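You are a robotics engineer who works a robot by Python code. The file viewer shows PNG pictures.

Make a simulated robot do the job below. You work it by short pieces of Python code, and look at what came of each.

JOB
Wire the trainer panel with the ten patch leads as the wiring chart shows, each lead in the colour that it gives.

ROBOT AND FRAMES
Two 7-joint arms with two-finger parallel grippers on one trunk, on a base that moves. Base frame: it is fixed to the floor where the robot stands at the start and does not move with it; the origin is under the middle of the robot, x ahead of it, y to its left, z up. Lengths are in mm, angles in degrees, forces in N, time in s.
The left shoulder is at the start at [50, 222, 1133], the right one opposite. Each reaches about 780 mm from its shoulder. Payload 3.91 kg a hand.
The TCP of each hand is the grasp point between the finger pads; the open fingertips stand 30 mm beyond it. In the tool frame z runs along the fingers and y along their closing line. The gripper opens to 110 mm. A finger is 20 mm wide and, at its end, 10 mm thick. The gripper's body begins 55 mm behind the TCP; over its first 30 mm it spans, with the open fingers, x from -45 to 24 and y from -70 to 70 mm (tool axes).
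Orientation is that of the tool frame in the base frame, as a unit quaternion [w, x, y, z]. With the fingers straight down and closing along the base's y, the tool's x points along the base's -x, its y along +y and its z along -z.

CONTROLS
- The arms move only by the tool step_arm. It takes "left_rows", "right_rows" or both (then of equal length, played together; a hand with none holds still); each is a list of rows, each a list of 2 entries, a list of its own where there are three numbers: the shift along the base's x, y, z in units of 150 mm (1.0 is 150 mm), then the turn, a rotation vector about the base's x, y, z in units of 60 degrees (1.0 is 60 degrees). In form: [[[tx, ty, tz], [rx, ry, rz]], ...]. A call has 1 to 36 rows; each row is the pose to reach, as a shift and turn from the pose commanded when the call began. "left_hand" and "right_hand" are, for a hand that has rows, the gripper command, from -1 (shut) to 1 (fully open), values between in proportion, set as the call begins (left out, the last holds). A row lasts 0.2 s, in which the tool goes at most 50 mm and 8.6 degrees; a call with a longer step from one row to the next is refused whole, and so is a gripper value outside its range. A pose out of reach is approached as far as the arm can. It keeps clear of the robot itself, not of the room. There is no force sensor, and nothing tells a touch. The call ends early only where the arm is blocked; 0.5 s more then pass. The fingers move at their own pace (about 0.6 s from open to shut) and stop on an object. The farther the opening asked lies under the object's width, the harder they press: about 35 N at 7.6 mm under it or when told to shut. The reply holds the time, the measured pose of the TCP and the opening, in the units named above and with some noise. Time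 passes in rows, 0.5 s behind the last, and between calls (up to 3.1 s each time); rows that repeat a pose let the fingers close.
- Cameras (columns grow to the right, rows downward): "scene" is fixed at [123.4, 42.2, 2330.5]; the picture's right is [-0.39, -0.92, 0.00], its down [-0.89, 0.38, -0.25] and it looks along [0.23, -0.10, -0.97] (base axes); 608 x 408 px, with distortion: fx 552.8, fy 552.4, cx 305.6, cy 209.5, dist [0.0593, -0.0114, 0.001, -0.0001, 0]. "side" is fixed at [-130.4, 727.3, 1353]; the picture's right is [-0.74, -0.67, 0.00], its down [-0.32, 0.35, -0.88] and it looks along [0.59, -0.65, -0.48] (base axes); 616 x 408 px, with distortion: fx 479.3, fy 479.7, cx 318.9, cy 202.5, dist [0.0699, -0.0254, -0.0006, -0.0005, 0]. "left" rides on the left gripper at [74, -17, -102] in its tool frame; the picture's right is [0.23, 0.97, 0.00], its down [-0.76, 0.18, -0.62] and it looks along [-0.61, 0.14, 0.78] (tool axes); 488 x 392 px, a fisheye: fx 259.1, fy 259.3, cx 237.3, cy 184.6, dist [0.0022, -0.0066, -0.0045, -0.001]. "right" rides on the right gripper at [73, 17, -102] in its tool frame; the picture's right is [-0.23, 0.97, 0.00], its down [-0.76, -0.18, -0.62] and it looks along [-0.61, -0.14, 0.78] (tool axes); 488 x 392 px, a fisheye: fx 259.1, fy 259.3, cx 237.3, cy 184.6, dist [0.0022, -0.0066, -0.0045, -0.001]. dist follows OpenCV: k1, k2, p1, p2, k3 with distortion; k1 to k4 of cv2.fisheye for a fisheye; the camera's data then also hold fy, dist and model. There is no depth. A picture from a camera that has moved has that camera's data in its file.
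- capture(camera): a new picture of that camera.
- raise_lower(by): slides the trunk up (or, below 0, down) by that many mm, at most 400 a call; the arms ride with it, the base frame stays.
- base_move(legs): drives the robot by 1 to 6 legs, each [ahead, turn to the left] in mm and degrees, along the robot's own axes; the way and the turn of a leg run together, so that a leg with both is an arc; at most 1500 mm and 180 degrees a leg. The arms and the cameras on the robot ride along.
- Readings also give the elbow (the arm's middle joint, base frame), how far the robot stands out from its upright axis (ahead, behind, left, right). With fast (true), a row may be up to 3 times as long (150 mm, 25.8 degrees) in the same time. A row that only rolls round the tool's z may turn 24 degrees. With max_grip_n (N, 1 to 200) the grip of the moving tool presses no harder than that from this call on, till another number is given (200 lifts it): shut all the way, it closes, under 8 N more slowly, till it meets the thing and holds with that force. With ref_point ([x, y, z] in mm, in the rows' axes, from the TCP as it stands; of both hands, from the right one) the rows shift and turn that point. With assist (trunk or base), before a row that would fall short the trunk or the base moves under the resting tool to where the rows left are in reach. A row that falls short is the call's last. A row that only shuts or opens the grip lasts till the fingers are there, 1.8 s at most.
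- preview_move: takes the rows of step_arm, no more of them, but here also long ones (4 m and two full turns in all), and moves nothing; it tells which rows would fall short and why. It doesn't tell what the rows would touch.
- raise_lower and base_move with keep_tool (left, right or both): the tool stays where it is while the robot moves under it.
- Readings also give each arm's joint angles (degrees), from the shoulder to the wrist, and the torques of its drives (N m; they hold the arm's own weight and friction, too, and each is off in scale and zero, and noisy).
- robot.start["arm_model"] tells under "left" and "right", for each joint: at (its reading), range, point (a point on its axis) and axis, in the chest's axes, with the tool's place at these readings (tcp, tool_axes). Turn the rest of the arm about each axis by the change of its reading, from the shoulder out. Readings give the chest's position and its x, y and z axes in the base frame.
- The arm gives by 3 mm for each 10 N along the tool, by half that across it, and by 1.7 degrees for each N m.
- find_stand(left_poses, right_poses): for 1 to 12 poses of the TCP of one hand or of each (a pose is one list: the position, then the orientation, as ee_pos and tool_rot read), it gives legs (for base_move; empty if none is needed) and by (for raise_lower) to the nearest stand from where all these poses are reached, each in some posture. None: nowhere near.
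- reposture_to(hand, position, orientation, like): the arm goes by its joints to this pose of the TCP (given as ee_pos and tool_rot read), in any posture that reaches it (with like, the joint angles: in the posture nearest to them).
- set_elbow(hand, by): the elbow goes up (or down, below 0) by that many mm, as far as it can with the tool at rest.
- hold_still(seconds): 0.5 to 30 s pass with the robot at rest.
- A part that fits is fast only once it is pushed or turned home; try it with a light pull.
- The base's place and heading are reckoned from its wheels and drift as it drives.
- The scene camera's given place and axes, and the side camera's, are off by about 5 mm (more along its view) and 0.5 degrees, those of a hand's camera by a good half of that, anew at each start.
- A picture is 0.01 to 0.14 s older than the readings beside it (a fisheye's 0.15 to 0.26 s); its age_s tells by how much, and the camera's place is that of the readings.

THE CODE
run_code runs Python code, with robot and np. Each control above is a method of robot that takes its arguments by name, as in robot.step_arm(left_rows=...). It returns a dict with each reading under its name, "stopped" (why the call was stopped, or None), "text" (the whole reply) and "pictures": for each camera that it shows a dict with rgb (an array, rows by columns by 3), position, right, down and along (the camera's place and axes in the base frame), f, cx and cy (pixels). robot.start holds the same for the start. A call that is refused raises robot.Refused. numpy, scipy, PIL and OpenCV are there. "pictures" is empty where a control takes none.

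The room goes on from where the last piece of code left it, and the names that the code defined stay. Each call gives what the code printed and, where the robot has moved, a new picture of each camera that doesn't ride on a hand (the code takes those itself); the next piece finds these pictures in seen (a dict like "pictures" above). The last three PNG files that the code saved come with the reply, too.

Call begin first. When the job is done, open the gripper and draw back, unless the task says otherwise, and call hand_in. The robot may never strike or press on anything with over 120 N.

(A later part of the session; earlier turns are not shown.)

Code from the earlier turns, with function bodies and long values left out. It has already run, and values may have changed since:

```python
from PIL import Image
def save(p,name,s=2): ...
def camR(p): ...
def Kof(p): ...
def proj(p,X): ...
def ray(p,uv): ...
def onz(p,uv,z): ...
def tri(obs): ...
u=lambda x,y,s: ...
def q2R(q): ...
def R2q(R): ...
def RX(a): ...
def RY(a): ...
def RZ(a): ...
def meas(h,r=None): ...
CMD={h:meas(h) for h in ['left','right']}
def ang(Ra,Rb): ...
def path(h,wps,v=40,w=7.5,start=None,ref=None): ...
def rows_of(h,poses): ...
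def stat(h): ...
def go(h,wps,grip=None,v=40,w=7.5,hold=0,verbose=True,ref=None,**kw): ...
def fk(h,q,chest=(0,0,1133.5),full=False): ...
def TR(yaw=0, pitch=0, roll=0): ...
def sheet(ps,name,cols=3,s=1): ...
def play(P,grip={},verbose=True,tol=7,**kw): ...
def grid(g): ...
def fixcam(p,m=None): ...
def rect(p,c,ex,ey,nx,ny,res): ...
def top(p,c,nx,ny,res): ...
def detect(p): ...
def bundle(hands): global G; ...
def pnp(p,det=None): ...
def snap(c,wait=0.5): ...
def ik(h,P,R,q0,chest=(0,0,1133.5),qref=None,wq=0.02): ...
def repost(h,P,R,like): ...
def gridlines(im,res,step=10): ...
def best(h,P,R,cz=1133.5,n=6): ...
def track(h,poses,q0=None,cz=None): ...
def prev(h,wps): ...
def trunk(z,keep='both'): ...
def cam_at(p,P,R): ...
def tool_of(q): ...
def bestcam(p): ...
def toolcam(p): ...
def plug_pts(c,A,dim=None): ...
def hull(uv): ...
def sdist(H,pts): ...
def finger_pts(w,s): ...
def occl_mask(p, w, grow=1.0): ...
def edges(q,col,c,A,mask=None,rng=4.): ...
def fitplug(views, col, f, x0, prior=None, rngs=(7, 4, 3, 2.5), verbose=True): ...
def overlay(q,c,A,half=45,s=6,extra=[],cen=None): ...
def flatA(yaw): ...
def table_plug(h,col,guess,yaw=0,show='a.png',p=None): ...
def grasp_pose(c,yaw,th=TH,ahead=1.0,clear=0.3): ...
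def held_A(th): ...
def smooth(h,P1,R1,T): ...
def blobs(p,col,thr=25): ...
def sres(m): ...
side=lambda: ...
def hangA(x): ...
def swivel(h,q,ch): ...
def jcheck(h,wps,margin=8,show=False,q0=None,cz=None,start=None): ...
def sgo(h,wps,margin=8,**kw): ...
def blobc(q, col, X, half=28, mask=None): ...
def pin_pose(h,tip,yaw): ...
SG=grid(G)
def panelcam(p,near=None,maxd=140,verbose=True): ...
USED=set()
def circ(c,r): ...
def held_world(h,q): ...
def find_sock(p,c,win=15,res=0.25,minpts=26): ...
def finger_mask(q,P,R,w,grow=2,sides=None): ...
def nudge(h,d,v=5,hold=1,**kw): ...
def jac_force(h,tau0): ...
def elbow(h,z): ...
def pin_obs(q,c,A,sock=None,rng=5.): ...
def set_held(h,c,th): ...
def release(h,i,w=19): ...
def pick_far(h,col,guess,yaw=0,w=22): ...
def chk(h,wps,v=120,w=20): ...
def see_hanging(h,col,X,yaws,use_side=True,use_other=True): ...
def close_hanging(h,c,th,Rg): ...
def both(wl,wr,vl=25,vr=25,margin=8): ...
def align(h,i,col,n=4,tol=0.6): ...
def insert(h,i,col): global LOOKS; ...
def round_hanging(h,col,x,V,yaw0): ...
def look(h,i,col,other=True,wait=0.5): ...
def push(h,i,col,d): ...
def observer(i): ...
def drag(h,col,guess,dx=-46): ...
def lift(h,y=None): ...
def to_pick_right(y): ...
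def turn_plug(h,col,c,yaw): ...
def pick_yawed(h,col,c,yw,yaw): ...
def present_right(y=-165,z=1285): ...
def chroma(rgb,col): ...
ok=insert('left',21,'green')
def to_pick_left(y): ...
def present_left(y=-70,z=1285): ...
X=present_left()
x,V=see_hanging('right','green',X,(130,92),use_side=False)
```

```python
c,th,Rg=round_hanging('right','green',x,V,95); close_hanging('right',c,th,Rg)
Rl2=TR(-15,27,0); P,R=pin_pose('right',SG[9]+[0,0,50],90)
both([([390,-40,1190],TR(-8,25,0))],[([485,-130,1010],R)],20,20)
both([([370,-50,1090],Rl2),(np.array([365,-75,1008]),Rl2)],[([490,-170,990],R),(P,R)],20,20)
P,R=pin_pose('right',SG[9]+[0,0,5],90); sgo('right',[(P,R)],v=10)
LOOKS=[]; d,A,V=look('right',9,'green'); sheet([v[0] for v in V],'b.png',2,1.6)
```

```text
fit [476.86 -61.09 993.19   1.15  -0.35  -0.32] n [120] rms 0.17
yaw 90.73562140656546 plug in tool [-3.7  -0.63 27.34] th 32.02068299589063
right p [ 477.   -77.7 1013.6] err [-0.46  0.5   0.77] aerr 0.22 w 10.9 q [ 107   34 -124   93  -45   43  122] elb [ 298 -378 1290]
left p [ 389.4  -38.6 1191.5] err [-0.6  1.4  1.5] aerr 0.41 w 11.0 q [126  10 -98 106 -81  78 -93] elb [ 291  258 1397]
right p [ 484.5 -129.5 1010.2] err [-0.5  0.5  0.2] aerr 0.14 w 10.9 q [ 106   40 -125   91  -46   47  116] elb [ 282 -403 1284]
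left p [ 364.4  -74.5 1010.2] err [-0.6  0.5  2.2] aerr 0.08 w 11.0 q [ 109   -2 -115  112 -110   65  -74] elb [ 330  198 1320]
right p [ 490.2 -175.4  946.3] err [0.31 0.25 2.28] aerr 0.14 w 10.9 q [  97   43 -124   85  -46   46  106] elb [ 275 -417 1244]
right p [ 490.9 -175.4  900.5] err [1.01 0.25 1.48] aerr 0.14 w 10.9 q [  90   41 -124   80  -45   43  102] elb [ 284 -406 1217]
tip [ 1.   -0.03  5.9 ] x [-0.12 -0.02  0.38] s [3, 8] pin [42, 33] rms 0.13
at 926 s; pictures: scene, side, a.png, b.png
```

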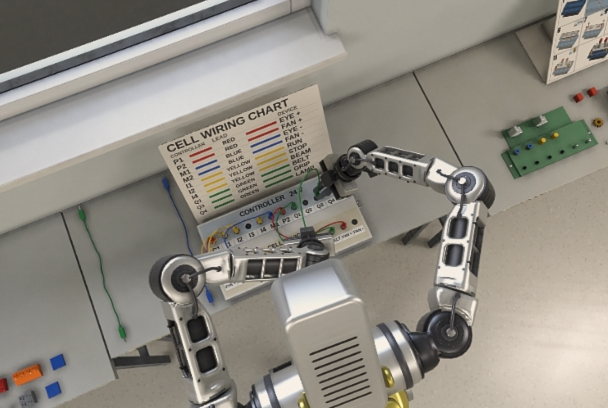

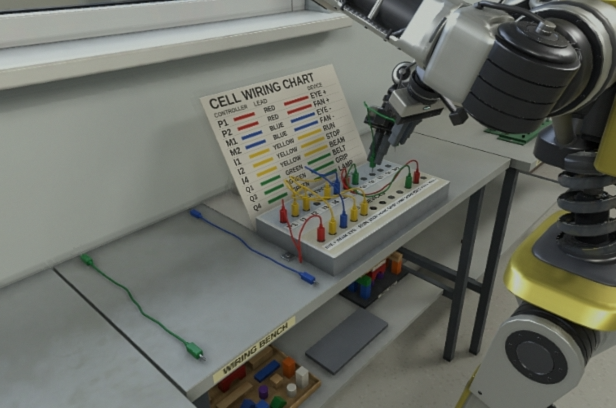

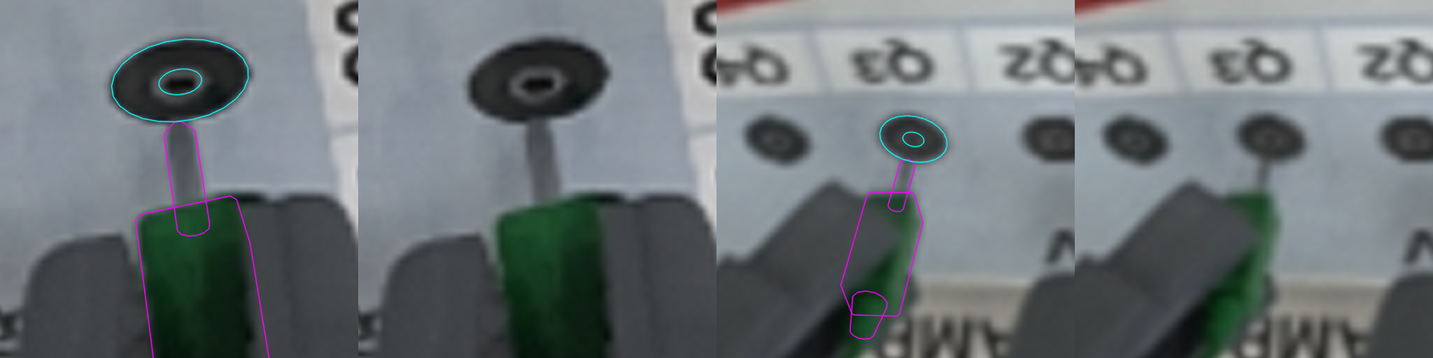

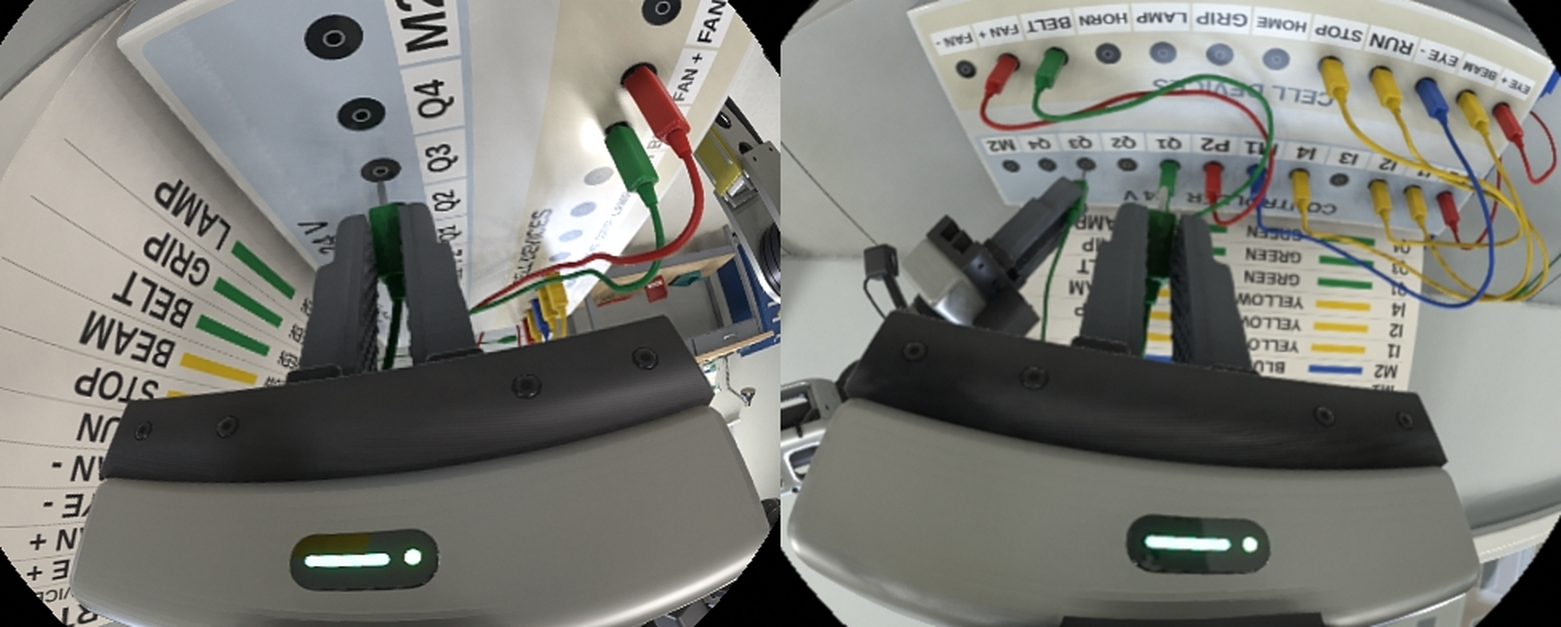

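```python
ok=insert('right',9,'green')
if ok:
    sgo('left',[([370,-15,1000],TR(-10,28,0))],v=15,verbose=False)
    release('right',9,22); Image.open('a.png').save('c.png')
    sgo('right',[([480,-240,985],TR(100,25,0)),([450,-225,965],TR(100,24,0))],grip=40); go('right',[CMD['right']],grip=100,verbose=False)
    elbow('left',1250)
    P,R=pin_pose('left',SG[18]+[0,0,5],0)
    sgo('left',[(P+[-25,15,90],R),(P+[-32,0,40],R,12),(P+[-32,0,5],R,12),(P+[-3,0,3],R,6),(P,R,8)],v=20,margin=4)
    LOOKS=[]; d,A,V=look('left',18,'green'); sheet([v[0] for v in V],'b.png',2,1.6)
```

```text
tip [ 1.   -0.11  6.09] x [-0.05  0.01 -0.06] s [3, 8] pin [38, 29] rms 0.12
tip [ 1.03 -0.35  3.88] x [-0.01  0.02 -0.14] s [3, 8] pin [45, 29] rms 0.11
tip [0.44 0.02 3.68] x [ 0.11  0.   -0.09] s [3, 8] pin [49, 37] rms 0.14
tip [ 0.15  0.3  -4.77] x [0.03 0.04 0.  ] s [4] pin [None] rms 0.17
tip [  0.39   0.18 -13.57] x [ 0.07 -0.    0.03] s [3] pin [None] rms 0.23
tip [  0.31   0.13 -13.59] x [0.1  0.02 0.06] s [3] pin [None] rms 0.19
cmd/lag/F -6/0.8/3N -11/2.6/5N -15/3.0/7N -18/5.2/7N -20/7.1/10N -22/8.6/11N -14/1.2/-1N -12/-0.4/-6N -18/5.5/5N -14/1.7/1N
SEATED
right p [ 488.5 -204.3  923.6] err [-0.38  1.11  0.35] aerr 0.37 w 21.7 q [  93   47 -123   82  -46   48  100] elb [ 267 -429 1228]
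right p [ 449.1 -224.8  965.1] err [-0.9  0.2  0.1] aerr 0.23 w 39.9 q [ 104   52 -126   94  -56   56  105] elb [ 243 -447 1264]
left p [ 370.   -12.5 1002.3] err [0.  2.5 2.3] aerr 0.32 w 11.0 q [  96   13 -108  121 -122   78  -76] elb [ 343  271 1257]
left p [367.8 -56.1 900.2] err [1.62 1.08 1.24] aerr 0.12 w 11.0 q [  84   -3 -118  104 -134   79  -58] elb [ 345  190 1190]
tip [0.31 0.4  7.85] x [-0.48 -0.   -1.31] s [5, 2] pin [22, 55] rms 0.15
at 951 s; pictures: scene, side, c.png, a.png, b.png
```

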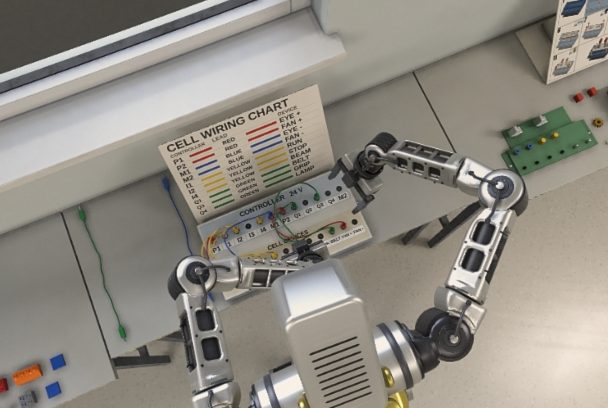

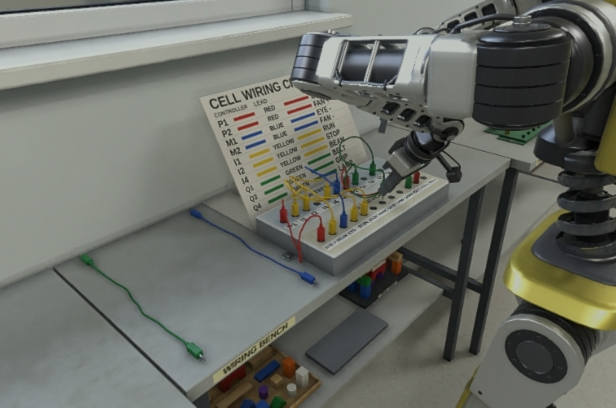

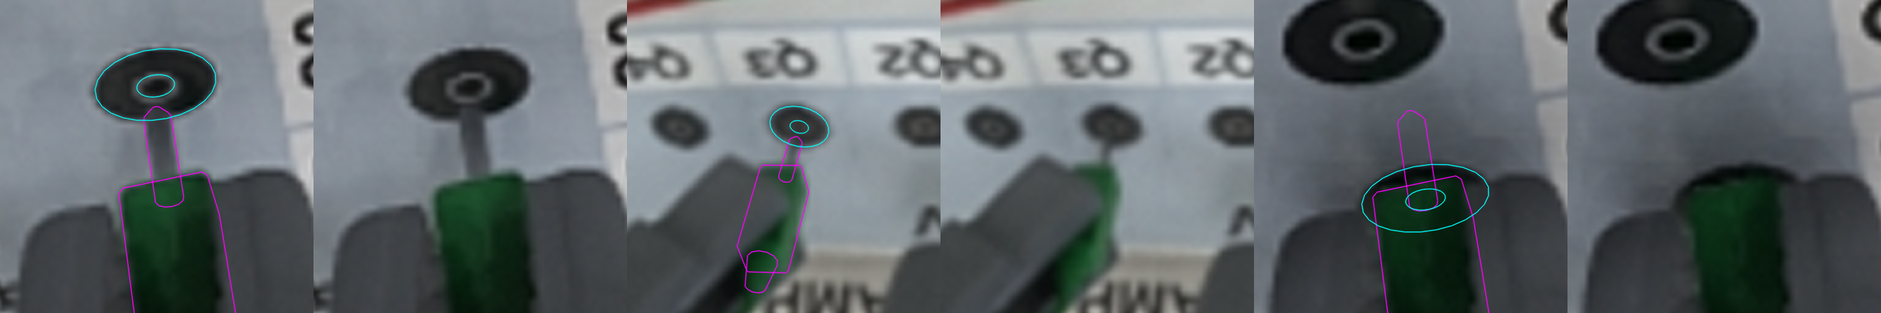

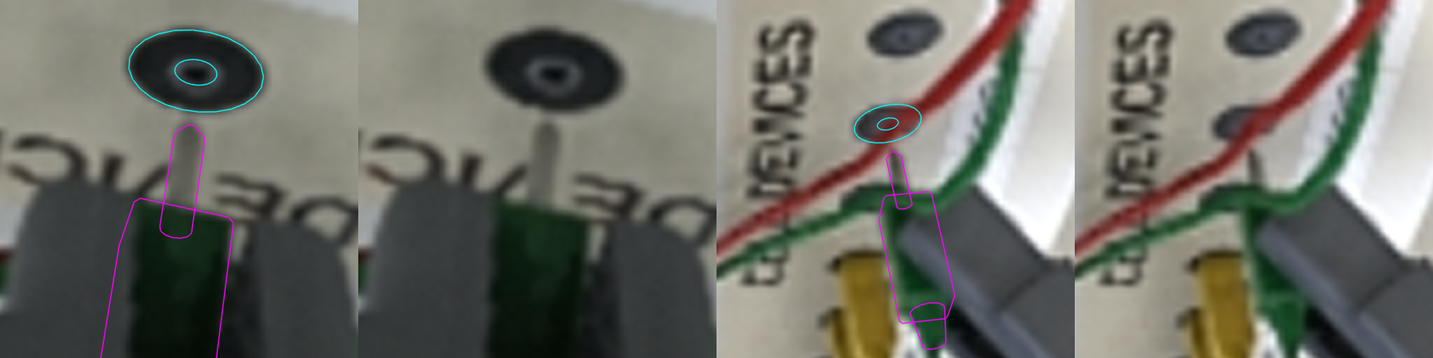

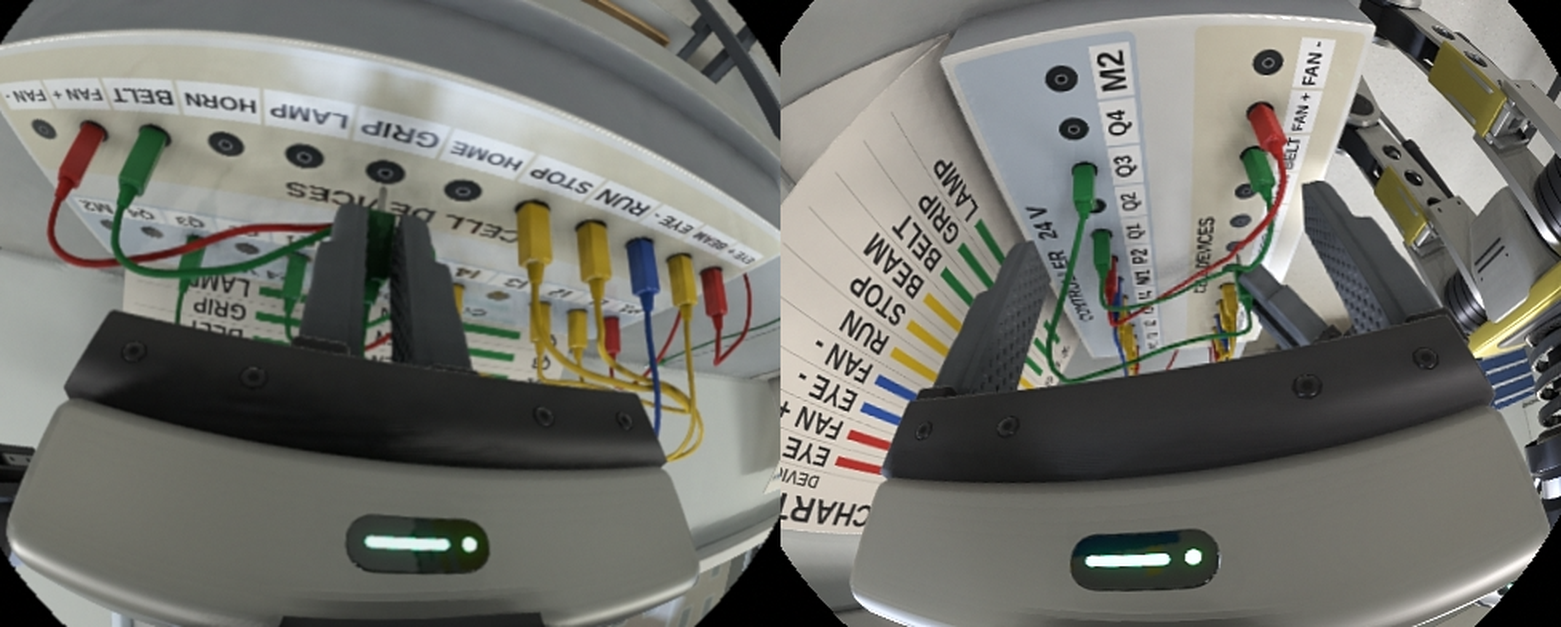

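```python
def insert_own(h,i,col):
    global LOOKS
    LOOKS=[]
    for k in range(5):
        d,A,V=look(h,i,col,other=False); e=np.hypot(*d[:2])
        if (e<0.6 and d[2]<5.8) or k==4: break
        g=0.5 if e<1.1 else 0.85
        nudge(h,[-d[0]*g,-d[1]*g,3.5-d[2] if abs(3.5-d[2])>1.2 else 0])
    A=LOOKS[-1]; ok=False
    if e<1.0: ok=push(h,i,col,d)
    sheet([A[0],A[1],LOOKS[-1][0],LOOKS[-1][1]],'a.png',4,0.7); return ok
ok=insert_own('left',18,'green')
if ok:
    release('left',18,18)
    sgo('left',[([330,-57,1000],TR(0,22,0)),([400,-70,1070],TR(-5,3,0))],margin=3)
    go('left',[CMD['left']],grip=110,verbose=False)
    a=snap('left'); b=snap('right'); sheet([a,b],'b.png',2,2)
```

```text
tip [0.23 0.41 7.89] x [ 0.07  0.02 -0.04] s [5] pin [23] rms 0.19
tip [0.18 0.33 3.82] x [ 0.07  0.01 -0.09] s [5] pin [44] rms 0.25
tip [ 0.04  0.3  -5.55] x [0.21 0.18 0.01] s [4] pin [None] rms 0.19
tip [  0.17   0.23 -13.59] x [0.2  0.13 0.03] s [3] pin [None] rms 0.28
tip [ -0.24   0.24 -13.46] x [0.29 0.14 0.04] s [3] pin [None] rms 0.28
cmd/lag/F -6/-0.1/4N -11/1.5/8N -15/2.5/9N -18/3.7/8N -20/5.6/13N -22/7.0/17N -14/-0.2/-1N -12/-1.8/-4N -18/3.9/9N -14/0.3/3N
SEATED
left p [335.8 -55.6 922.8] err [-0.27  1.79  1.56] aerr 0.27 w 18.1 q [  86   -4 -116  111 -132   85  -54] elb [ 345  184 1196]
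left p [ 399.1  -71.  1071.7] err [-0.9 -1.   1.7] aerr 0.19 w 18.1 q [  94    3  -89   88  -88   91 -100] elb [ 346  218 1253]
at 967 s; pictures: scene, side, a.png, b.png
```

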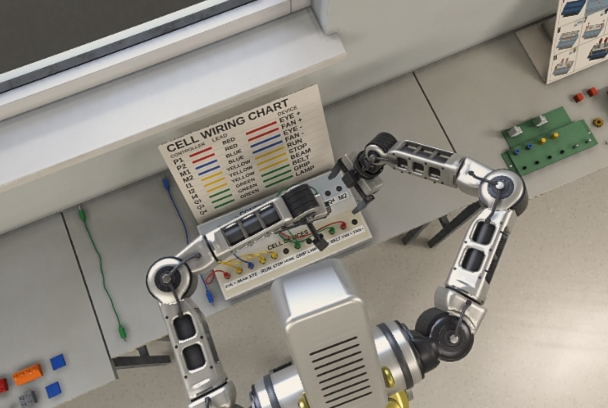

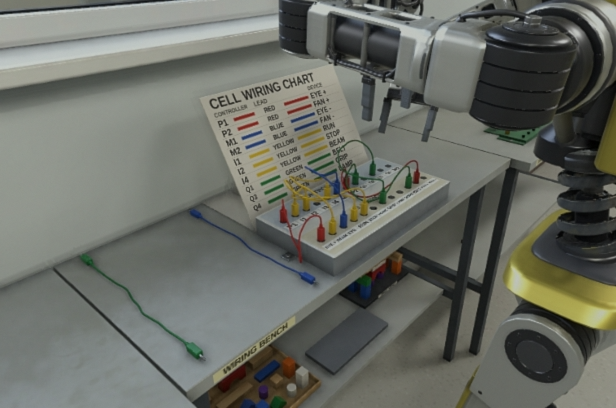

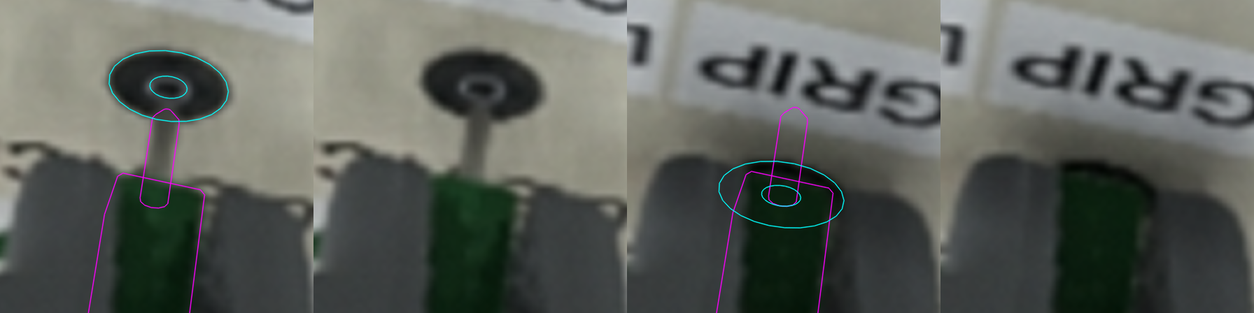

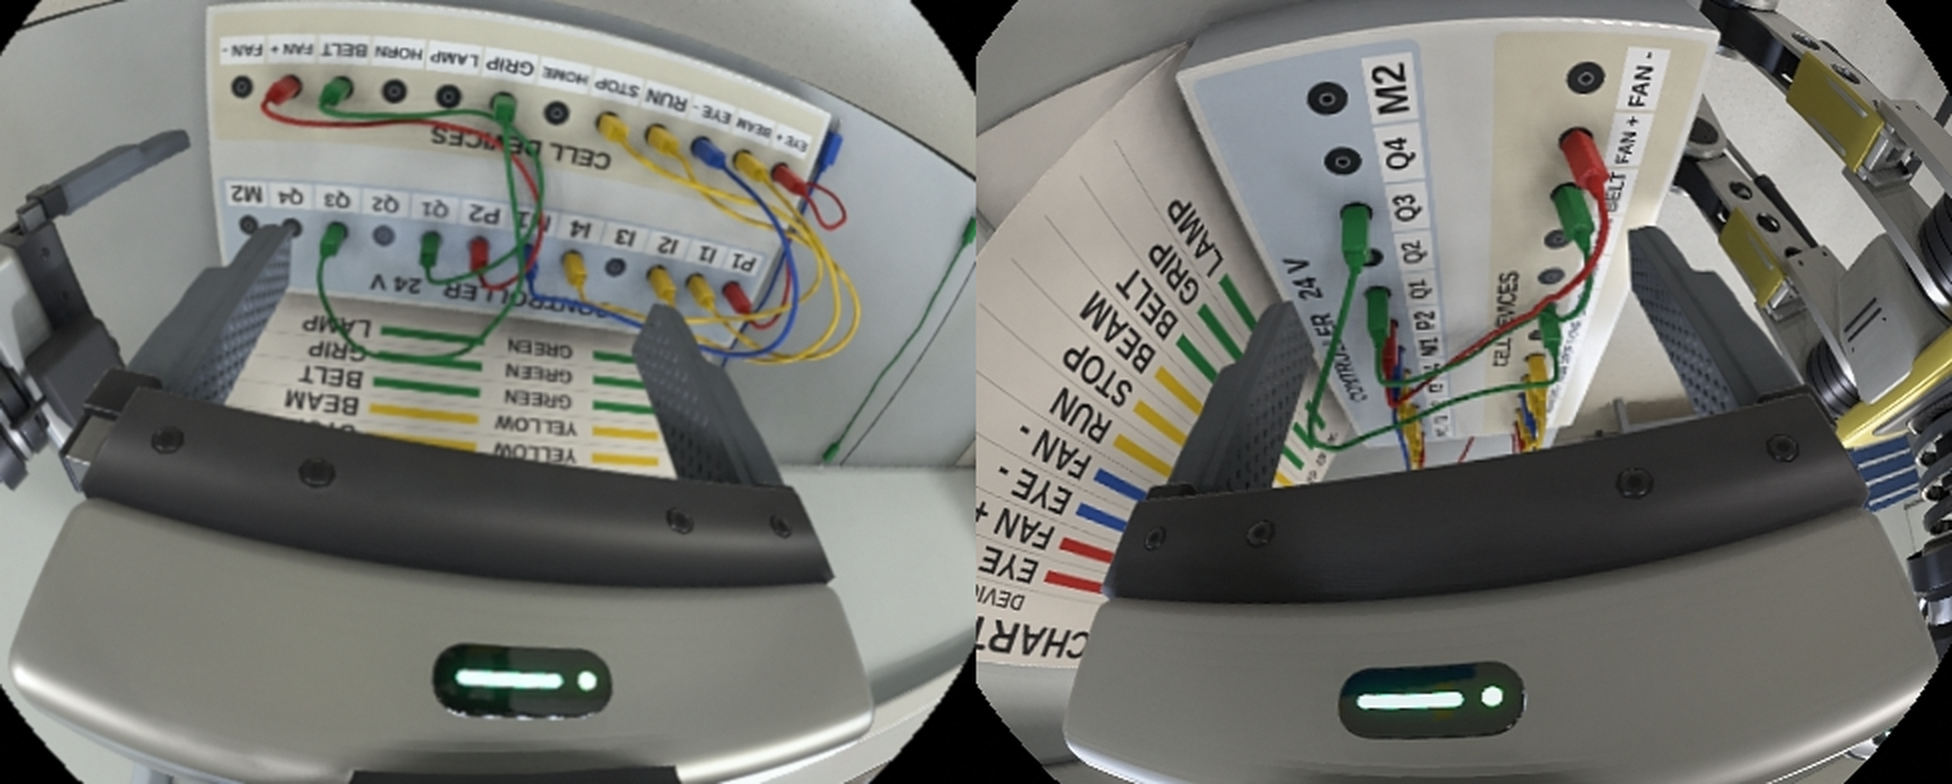

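```python
sgo('right',[([450,-260,1040],TR(100,30,0))],grip=70)
to_pick_left(440)
pick_far('left','green',[710,461]); Image.open('a.png').resize((1260,420)).save('b.png')
lift('left'); X=present_left(y=-85,z=1315)+[0,9,0]
x,V=see_hanging('right','green',X,(130,92),use_side=False)
```

```text
right p [ 447.6 -261.2 1041. ] err [-2.4 -1.2  1. ] aerr 0.34 w 69.7 q [ 109   60 -120   92  -50   68   99] elb [ 208 -472 1272]
left p [ 401.   282.2 1073. ] err [1.  2.2 3. ] aerr 0.17 w 26.5 q [  84   67  -76  117  -92   95 -130] elb [ 186  486 1218]
trunk [-1.4, -0.5, 1057.4] None
left p [481.  441.7 980.9] err [1.  1.7 0.9] aerr 0.21 w 26.5 q [ 88  70 -67  87 -96  97  15] elb [ 168  495 1060]
right p [ 449.7 -259.6 1041.3] err [-0.3  0.4  1.3] aerr 0.45 w 69.7 q [ 127   56 -115   84  -42   89  107] elb [ 201 -458 1160]
left p [479.9 442.2 980. ] err [-1.1  0.5 -0.9] aerr 0.00 w 26.5 q [ 81  69 -56  87 -99 100  14] elb [ 172  494 1048]
left p [658.1 460.3 870.8] err [-0.76 -0.7   1.12] aerr 0.55 w 26.5 q [  59   57  -55   65 -113   33    6] elb [209 462 976]
fit [714.93 458.54   0.17] n [80] rms 0.24
fit [714.94 459.07   0.72] n [111] rms 0.51
left p [694.5 457.9 824.7] err [-0.01 -0.39  1.07] aerr 0.30 w 22.2 q [  61   45  -55   47 -107   27   -8] elb [252 424 956]
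F [ 4.69  1.07 -0.86]
left p [694.4 458.  824.7] err [-0.11 -0.29  1.07] aerr 0.30 w 10.7 q [  61   45  -55   47 -107   27   -8] elb [251 422 956]
trunk [0.4, -0.1, 1228.2] None
left p [635.4 458.4 974. ] err [ 0.4   0.18 -1.  ] aerr 0.37 w 10.7 q [  52   58  -58   67 -115   27   10] elb [ 196  467 1130]
right p [ 449.1 -260.4 1039.6] err [-0.6 -0.8 -1.7] aerr 0.19 w 69.7 q [ 109   59 -121   92  -49   68   99] elb [ 208 -468 1273]
left p [ 519.9  458.5 1091.8] err [-0.1   0.28  1.8 ] aerr 0.36 w 10.7 q [ 134   77 -140   97  -96   44   21] elb [ 118  509 1274]
left p [ 449.2  370.7 1189. ] err [-0.8  0.7 -1. ] aerr 0.06 w 10.7 q [ 135   68 -118  100  -80   88   29] elb [ 146  489 1309]
left p [ 412.9  -85.  1315.7] err [-2.1  0.   0.7] aerr 0.42 w 10.7 q [ 136   -2  -94   74  -69   91 -105] elb [ 259  190 1436]
tri [ 474.55  -82.36 1022.36] [0.3, 0.3]
hang [ 474.3   -82.34 1021.03    0.96    0.65    2.3 ] 18 0.22964904509418735
at 1026 s; pictures: scene, side, b.png, a.png
```

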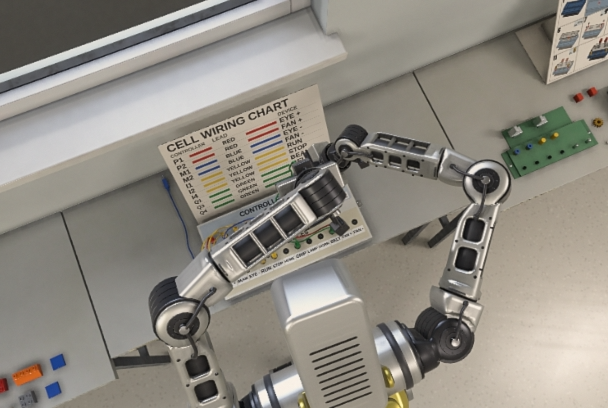

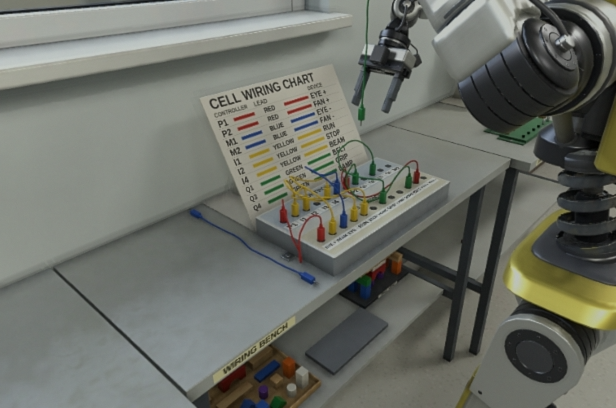

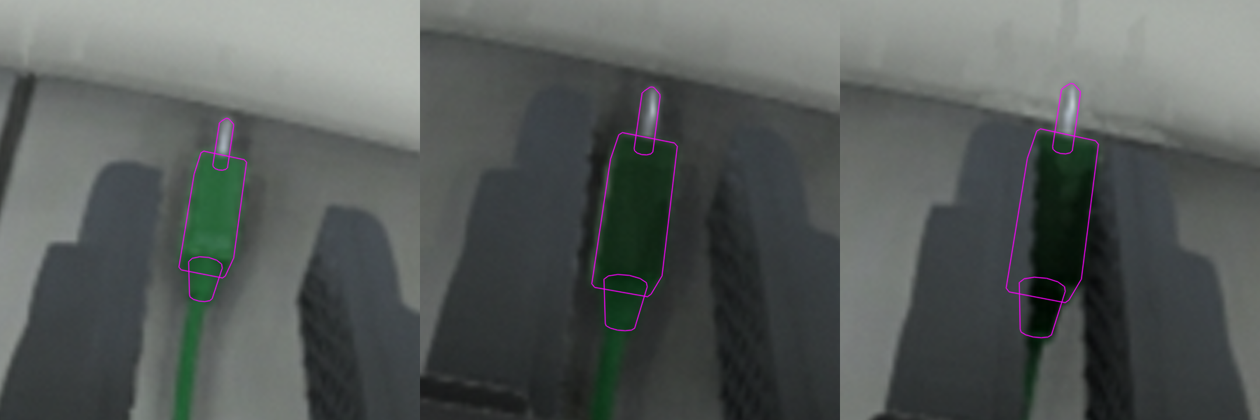

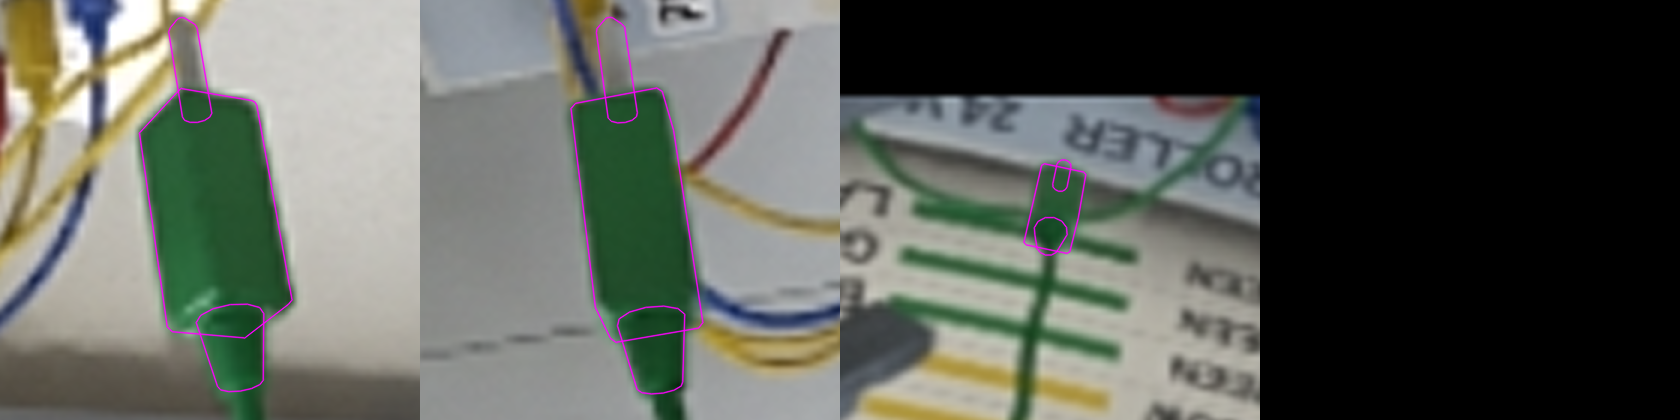

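```python
c,th,Rg=round_hanging('right','green',x,V,95); close_hanging('right',c,th,Rg)
Rl2=TR(-15,27,0); P,R=pin_pose('right',SG[10]+[0,0,50],90)
both([([390,-60,1210],TR(-8,25,0))],[([485,-165,1035],R)],20,20)
both([([370,-75,1100],Rl2),(np.array([365,-100,1008]),Rl2)],[([490,-215,1005],R),(P+[0,-8,0],R)],20,20)
P,R=pin_pose('right',SG[10]+[0,0,5],90); sgo('right',[(P+[0,-6,15],R),(P,R)],v=10)
LOOKS=[]; d,A,V=look('right',10,'green'); sheet([v[0] for v in V],'b.png',2,1.6)
```

```text
fit [ 474.32  -83.52 1021.7     0.73   -0.02    1.27] n [120] rms 0.22
yaw 92.2959399706724 plug in tool [-2.7   0.27 27.79] th 31.695247215912385
right p [ 475.8 -101.1 1041.5] err [ 0.84 -0.3   0.44] aerr 0.29 w 10.8 q [ 107   39 -120   94  -48   50  122] elb [ 284 -395 1290]
left p [ 388.7  -62.1 1210.5] err [-1.3 -2.1  0.5] aerr 0.18 w 10.7 q [130   6 -98 100 -76  78 -96] elb [ 281  235 1415]
right p [ 485.7 -163.2 1037.3] err [0.7 1.8 2.3] aerr 0.22 w 10.8 q [ 109   46 -123   91  -47   54  115] elb [ 261 -425 1287]
left p [ 364.4  -99.3 1007.9] err [-0.6  0.7 -0.1] aerr 0.21 w 10.7 q [ 113   -8 -116  107 -105   61  -74] elb [ 323  162 1331]
right p [ 490.7 -215.8  945.6] err [0.61 1.73 1.48] aerr 0.28 w 10.8 q [  96   48 -122   83  -47   50  102] elb [ 261 -434 1237]
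right p [ 489.7 -206.7  901.1] err [-0.39  2.83  1.98] aerr 0.11 w 10.8 q [  89   45 -122   79  -46   46   98] elb [ 274 -424 1214]
tip [1.48 0.74 7.01] x [-0.14  0.02 -0.41] s [3, 6] pin [20, 26] rms 0.13
at 1036 s; pictures: scene, side, a.png, b.png
```

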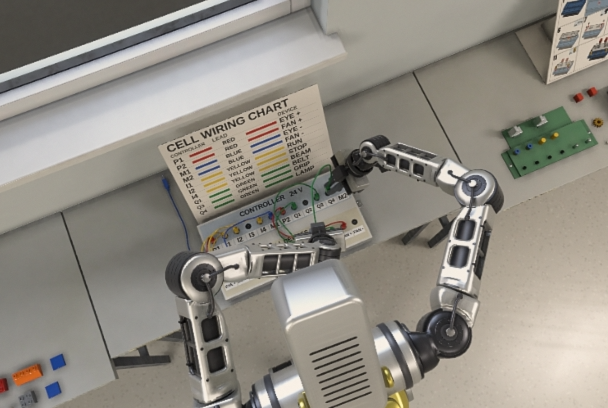

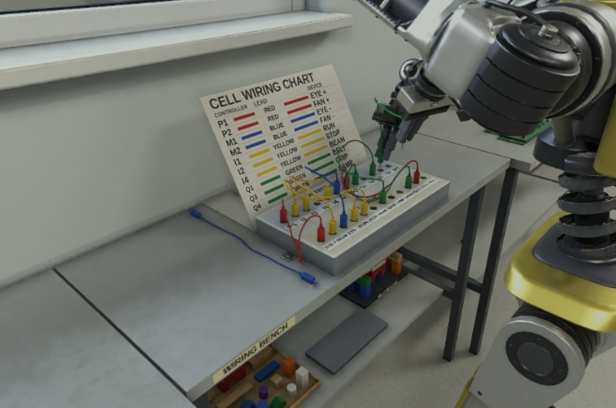

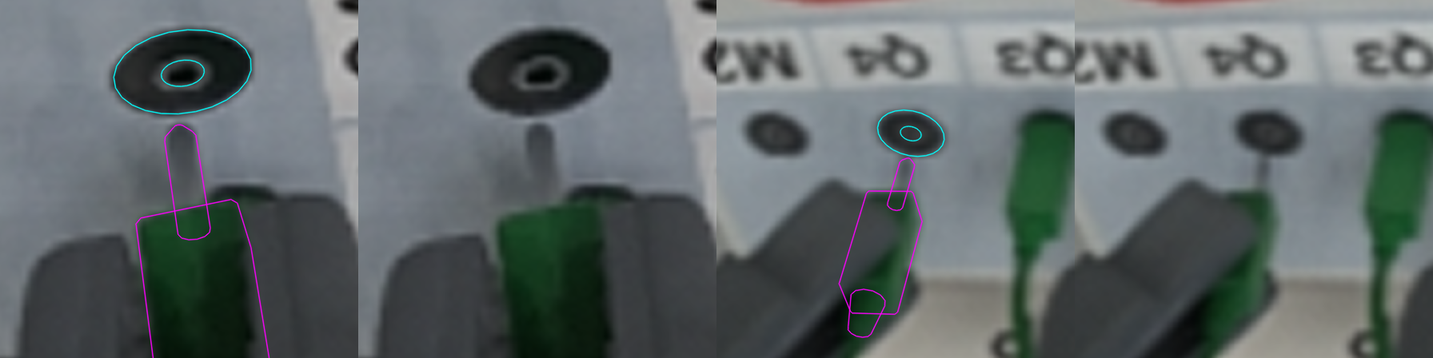

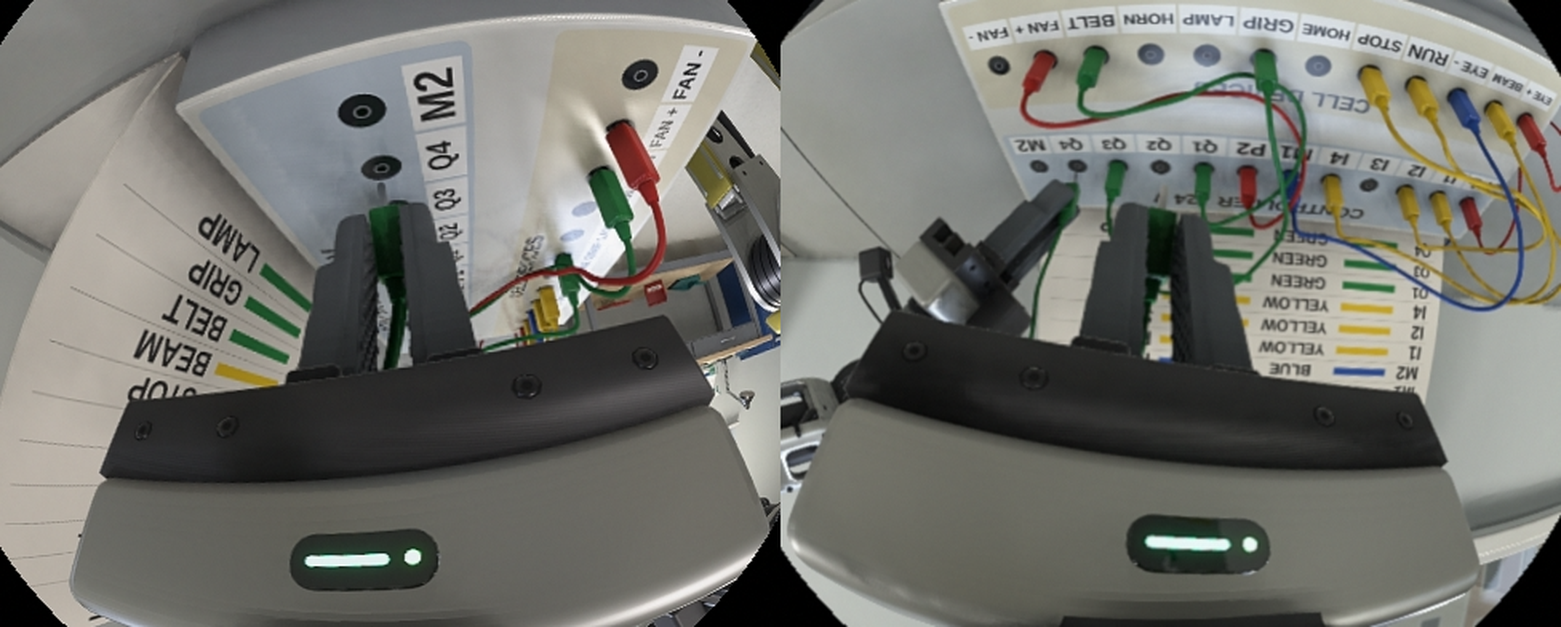

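```python
import inspect
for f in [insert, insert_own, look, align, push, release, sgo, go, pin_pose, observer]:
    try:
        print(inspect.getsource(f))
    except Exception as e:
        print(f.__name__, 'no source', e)
print(USED)
print(CMD)
jcheck(show=True)
```

```text
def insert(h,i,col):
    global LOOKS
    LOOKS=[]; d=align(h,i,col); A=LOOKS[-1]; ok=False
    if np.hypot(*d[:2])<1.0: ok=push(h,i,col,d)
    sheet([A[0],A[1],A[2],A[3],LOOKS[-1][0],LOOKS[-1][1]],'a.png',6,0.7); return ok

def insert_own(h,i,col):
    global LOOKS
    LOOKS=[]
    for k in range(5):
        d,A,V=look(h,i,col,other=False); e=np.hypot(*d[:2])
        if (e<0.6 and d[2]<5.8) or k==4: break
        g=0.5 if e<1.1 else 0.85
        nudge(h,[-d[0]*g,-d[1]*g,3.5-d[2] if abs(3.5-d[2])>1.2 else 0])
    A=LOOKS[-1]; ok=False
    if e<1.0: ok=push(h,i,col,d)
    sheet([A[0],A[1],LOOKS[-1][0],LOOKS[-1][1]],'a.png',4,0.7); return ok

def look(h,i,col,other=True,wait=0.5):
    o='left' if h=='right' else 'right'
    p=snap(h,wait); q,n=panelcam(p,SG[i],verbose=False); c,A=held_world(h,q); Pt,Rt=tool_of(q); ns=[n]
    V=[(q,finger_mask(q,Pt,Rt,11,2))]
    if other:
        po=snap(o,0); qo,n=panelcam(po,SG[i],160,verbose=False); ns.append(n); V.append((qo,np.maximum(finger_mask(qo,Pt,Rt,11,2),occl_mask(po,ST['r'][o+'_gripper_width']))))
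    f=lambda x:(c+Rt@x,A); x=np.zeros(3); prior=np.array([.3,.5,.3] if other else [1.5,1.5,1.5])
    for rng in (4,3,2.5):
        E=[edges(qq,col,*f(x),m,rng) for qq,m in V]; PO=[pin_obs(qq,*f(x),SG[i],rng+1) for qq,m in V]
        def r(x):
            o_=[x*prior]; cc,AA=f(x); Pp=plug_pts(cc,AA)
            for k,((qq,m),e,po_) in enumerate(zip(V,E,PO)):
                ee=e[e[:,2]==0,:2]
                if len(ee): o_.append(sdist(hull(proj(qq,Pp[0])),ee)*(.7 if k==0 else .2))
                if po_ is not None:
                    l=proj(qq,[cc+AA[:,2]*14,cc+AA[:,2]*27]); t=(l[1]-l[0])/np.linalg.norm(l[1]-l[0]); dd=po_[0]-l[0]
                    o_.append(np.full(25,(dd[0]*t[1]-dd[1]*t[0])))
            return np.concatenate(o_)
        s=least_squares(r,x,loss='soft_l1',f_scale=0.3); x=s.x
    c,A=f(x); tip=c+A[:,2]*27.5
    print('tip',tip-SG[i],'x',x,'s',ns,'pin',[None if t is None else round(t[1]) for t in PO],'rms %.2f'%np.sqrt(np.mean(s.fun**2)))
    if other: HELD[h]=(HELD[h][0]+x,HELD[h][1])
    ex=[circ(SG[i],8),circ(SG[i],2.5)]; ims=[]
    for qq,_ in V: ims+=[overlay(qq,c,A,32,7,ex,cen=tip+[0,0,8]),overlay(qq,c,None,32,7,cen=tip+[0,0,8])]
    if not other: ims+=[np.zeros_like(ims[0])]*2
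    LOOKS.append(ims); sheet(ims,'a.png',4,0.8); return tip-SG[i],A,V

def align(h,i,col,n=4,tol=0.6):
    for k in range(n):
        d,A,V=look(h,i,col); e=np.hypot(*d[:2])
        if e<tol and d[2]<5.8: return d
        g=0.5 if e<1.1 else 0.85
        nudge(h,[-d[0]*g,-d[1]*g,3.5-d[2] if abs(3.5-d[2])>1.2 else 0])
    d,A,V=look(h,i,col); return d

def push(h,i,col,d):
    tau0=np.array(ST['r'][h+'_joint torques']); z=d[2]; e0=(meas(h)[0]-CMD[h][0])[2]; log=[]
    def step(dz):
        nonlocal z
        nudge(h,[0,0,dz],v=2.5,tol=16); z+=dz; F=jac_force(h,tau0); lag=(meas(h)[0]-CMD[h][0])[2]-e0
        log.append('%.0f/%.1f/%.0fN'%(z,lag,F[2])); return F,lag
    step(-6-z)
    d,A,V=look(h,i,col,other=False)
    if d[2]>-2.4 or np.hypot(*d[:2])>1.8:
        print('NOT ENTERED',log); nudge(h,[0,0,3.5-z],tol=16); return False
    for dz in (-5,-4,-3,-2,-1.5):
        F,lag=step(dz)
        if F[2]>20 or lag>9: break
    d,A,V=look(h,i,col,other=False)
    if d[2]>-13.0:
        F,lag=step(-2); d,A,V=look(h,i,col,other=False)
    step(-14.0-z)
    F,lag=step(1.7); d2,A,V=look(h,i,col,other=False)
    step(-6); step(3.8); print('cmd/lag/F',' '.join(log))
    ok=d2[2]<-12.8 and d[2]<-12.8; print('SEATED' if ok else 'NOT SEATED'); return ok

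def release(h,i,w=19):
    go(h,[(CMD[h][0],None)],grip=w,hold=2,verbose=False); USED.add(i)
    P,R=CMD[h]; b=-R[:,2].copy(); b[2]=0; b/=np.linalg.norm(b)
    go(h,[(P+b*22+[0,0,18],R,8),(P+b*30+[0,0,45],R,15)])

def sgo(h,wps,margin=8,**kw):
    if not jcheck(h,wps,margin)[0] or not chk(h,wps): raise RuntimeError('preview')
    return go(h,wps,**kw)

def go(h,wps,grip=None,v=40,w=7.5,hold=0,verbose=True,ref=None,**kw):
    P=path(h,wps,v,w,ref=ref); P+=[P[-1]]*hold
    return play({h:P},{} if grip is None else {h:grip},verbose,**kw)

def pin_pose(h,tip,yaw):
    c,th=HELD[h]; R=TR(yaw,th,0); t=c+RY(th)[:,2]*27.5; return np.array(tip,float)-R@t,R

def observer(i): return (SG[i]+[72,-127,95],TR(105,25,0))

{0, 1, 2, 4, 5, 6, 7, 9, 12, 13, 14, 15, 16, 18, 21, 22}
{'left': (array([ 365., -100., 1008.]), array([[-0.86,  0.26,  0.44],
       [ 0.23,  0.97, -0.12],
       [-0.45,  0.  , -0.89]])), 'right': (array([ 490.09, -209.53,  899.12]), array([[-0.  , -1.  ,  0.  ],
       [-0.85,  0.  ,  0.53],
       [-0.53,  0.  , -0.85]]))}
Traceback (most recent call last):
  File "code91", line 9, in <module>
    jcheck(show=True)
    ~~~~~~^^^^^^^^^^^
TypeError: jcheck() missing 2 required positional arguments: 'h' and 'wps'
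at 1036 s; pictures: none, as the robot has not moved
```

```python
ok=insert('right',10,'green'); print(ok)
```

```text
tip [1.5  0.77 7.07] x [-0.03 -0.01 -0.01] s [3, 6] pin [20, 24] rms 0.14
tip [-0.28  0.21  3.07] x [-0.07  0.    0.02] s [3, 6] pin [37, 27] rms 0.12
tip [ 0.2   0.63 -4.35] x [-0.    0.06 -0.01] s [3] pin [None] rms 0.16
tip [  0.38   0.53 -13.7 ] x [ 0.08 -0.01  0.03] s [2] pin [None] rms 0.21
tip [  0.34   0.4  -13.67] x [0.09 0.01 0.04] s [2] pin [None] rms 0.23
cmd/lag/F -6/3.6/3N -11/3.6/5N -15/5.3/9N -18/4.5/9N -20/6.4/12N -22/7.9/12N -14/0.5/-1N -12/-1.1/-4N -18/4.7/7N -14/1.0/1N
SEATED
True
at 1047 s; pictures: scene, side, a.png
```

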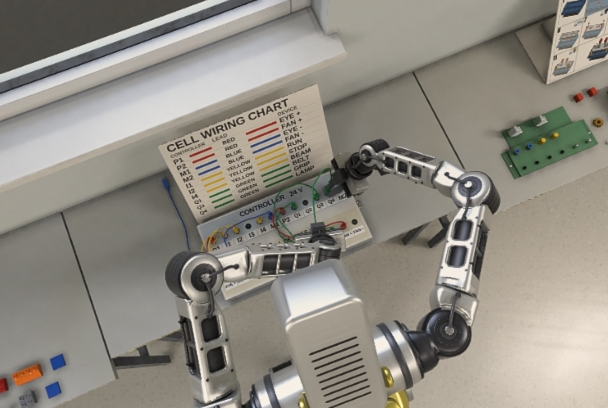

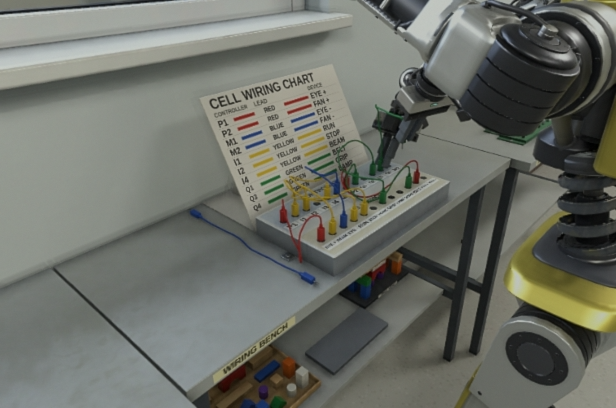

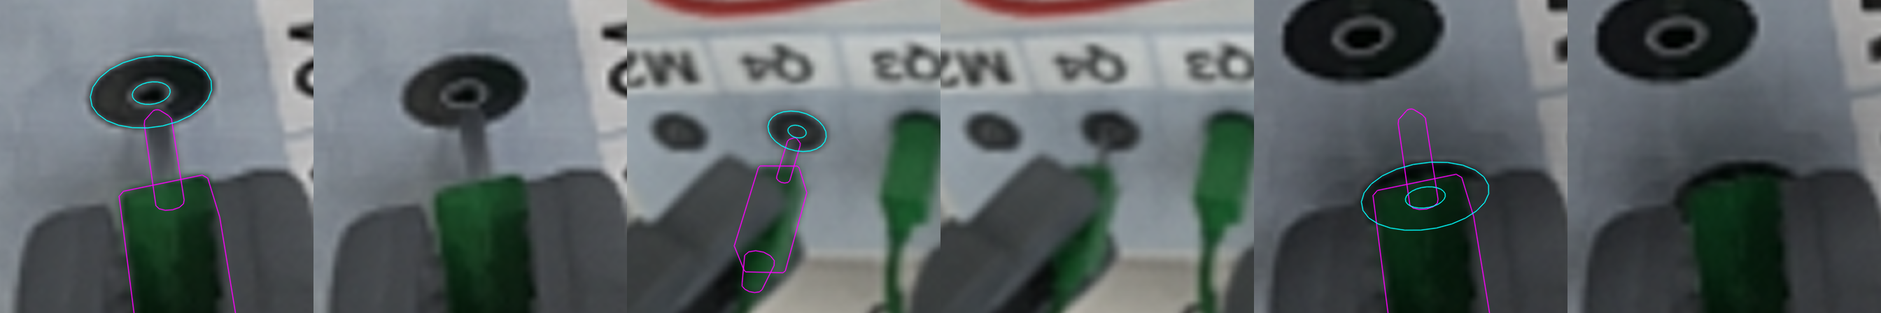

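```python
sgo('left',[([370,-50,1000],TR(-10,28,0))],v=15)
release('right',10,22)
sgo('right',[([480,-270,985],TR(100,25,0))],grip=40,v=20)
sgo('right',[([450,-255,965],TR(100,24,0))],grip=100,v=20)
pl=snap('left',0.5); pr=snap('right',0)
sheet([pl['rgb'],pr['rgb']],'a.png',2,1.6)
```

```text
left p [ 369.1  -50.4 1000.8] err [-0.9 -0.4  0.8] aerr 0.35 w 10.7 q [ 113   -2 -120  114 -110   61  -67] elb [ 324  196 1337]
right p [ 488.2 -238.6  924.1] err [-0.62  1.59  1.12] aerr 0.43 w 21.7 q [  92   50 -121   80  -47   51   98] elb [ 253 -439 1222]
right p [ 479.3 -268.4  987.1] err [-0.7  1.6  2.1] aerr 0.23 w 39.5 q [ 102   52 -123   82  -52   64   95] elb [ 244 -448 1261]
right p [ 448.7 -253.5  966.8] err [-1.3  1.5  1.8] aerr 0.16 w 100.0 q [ 102   55 -125   92  -57   58  101] elb [ 234 -456 1261]
at 1053 s; pictures: scene, side, a.png
```

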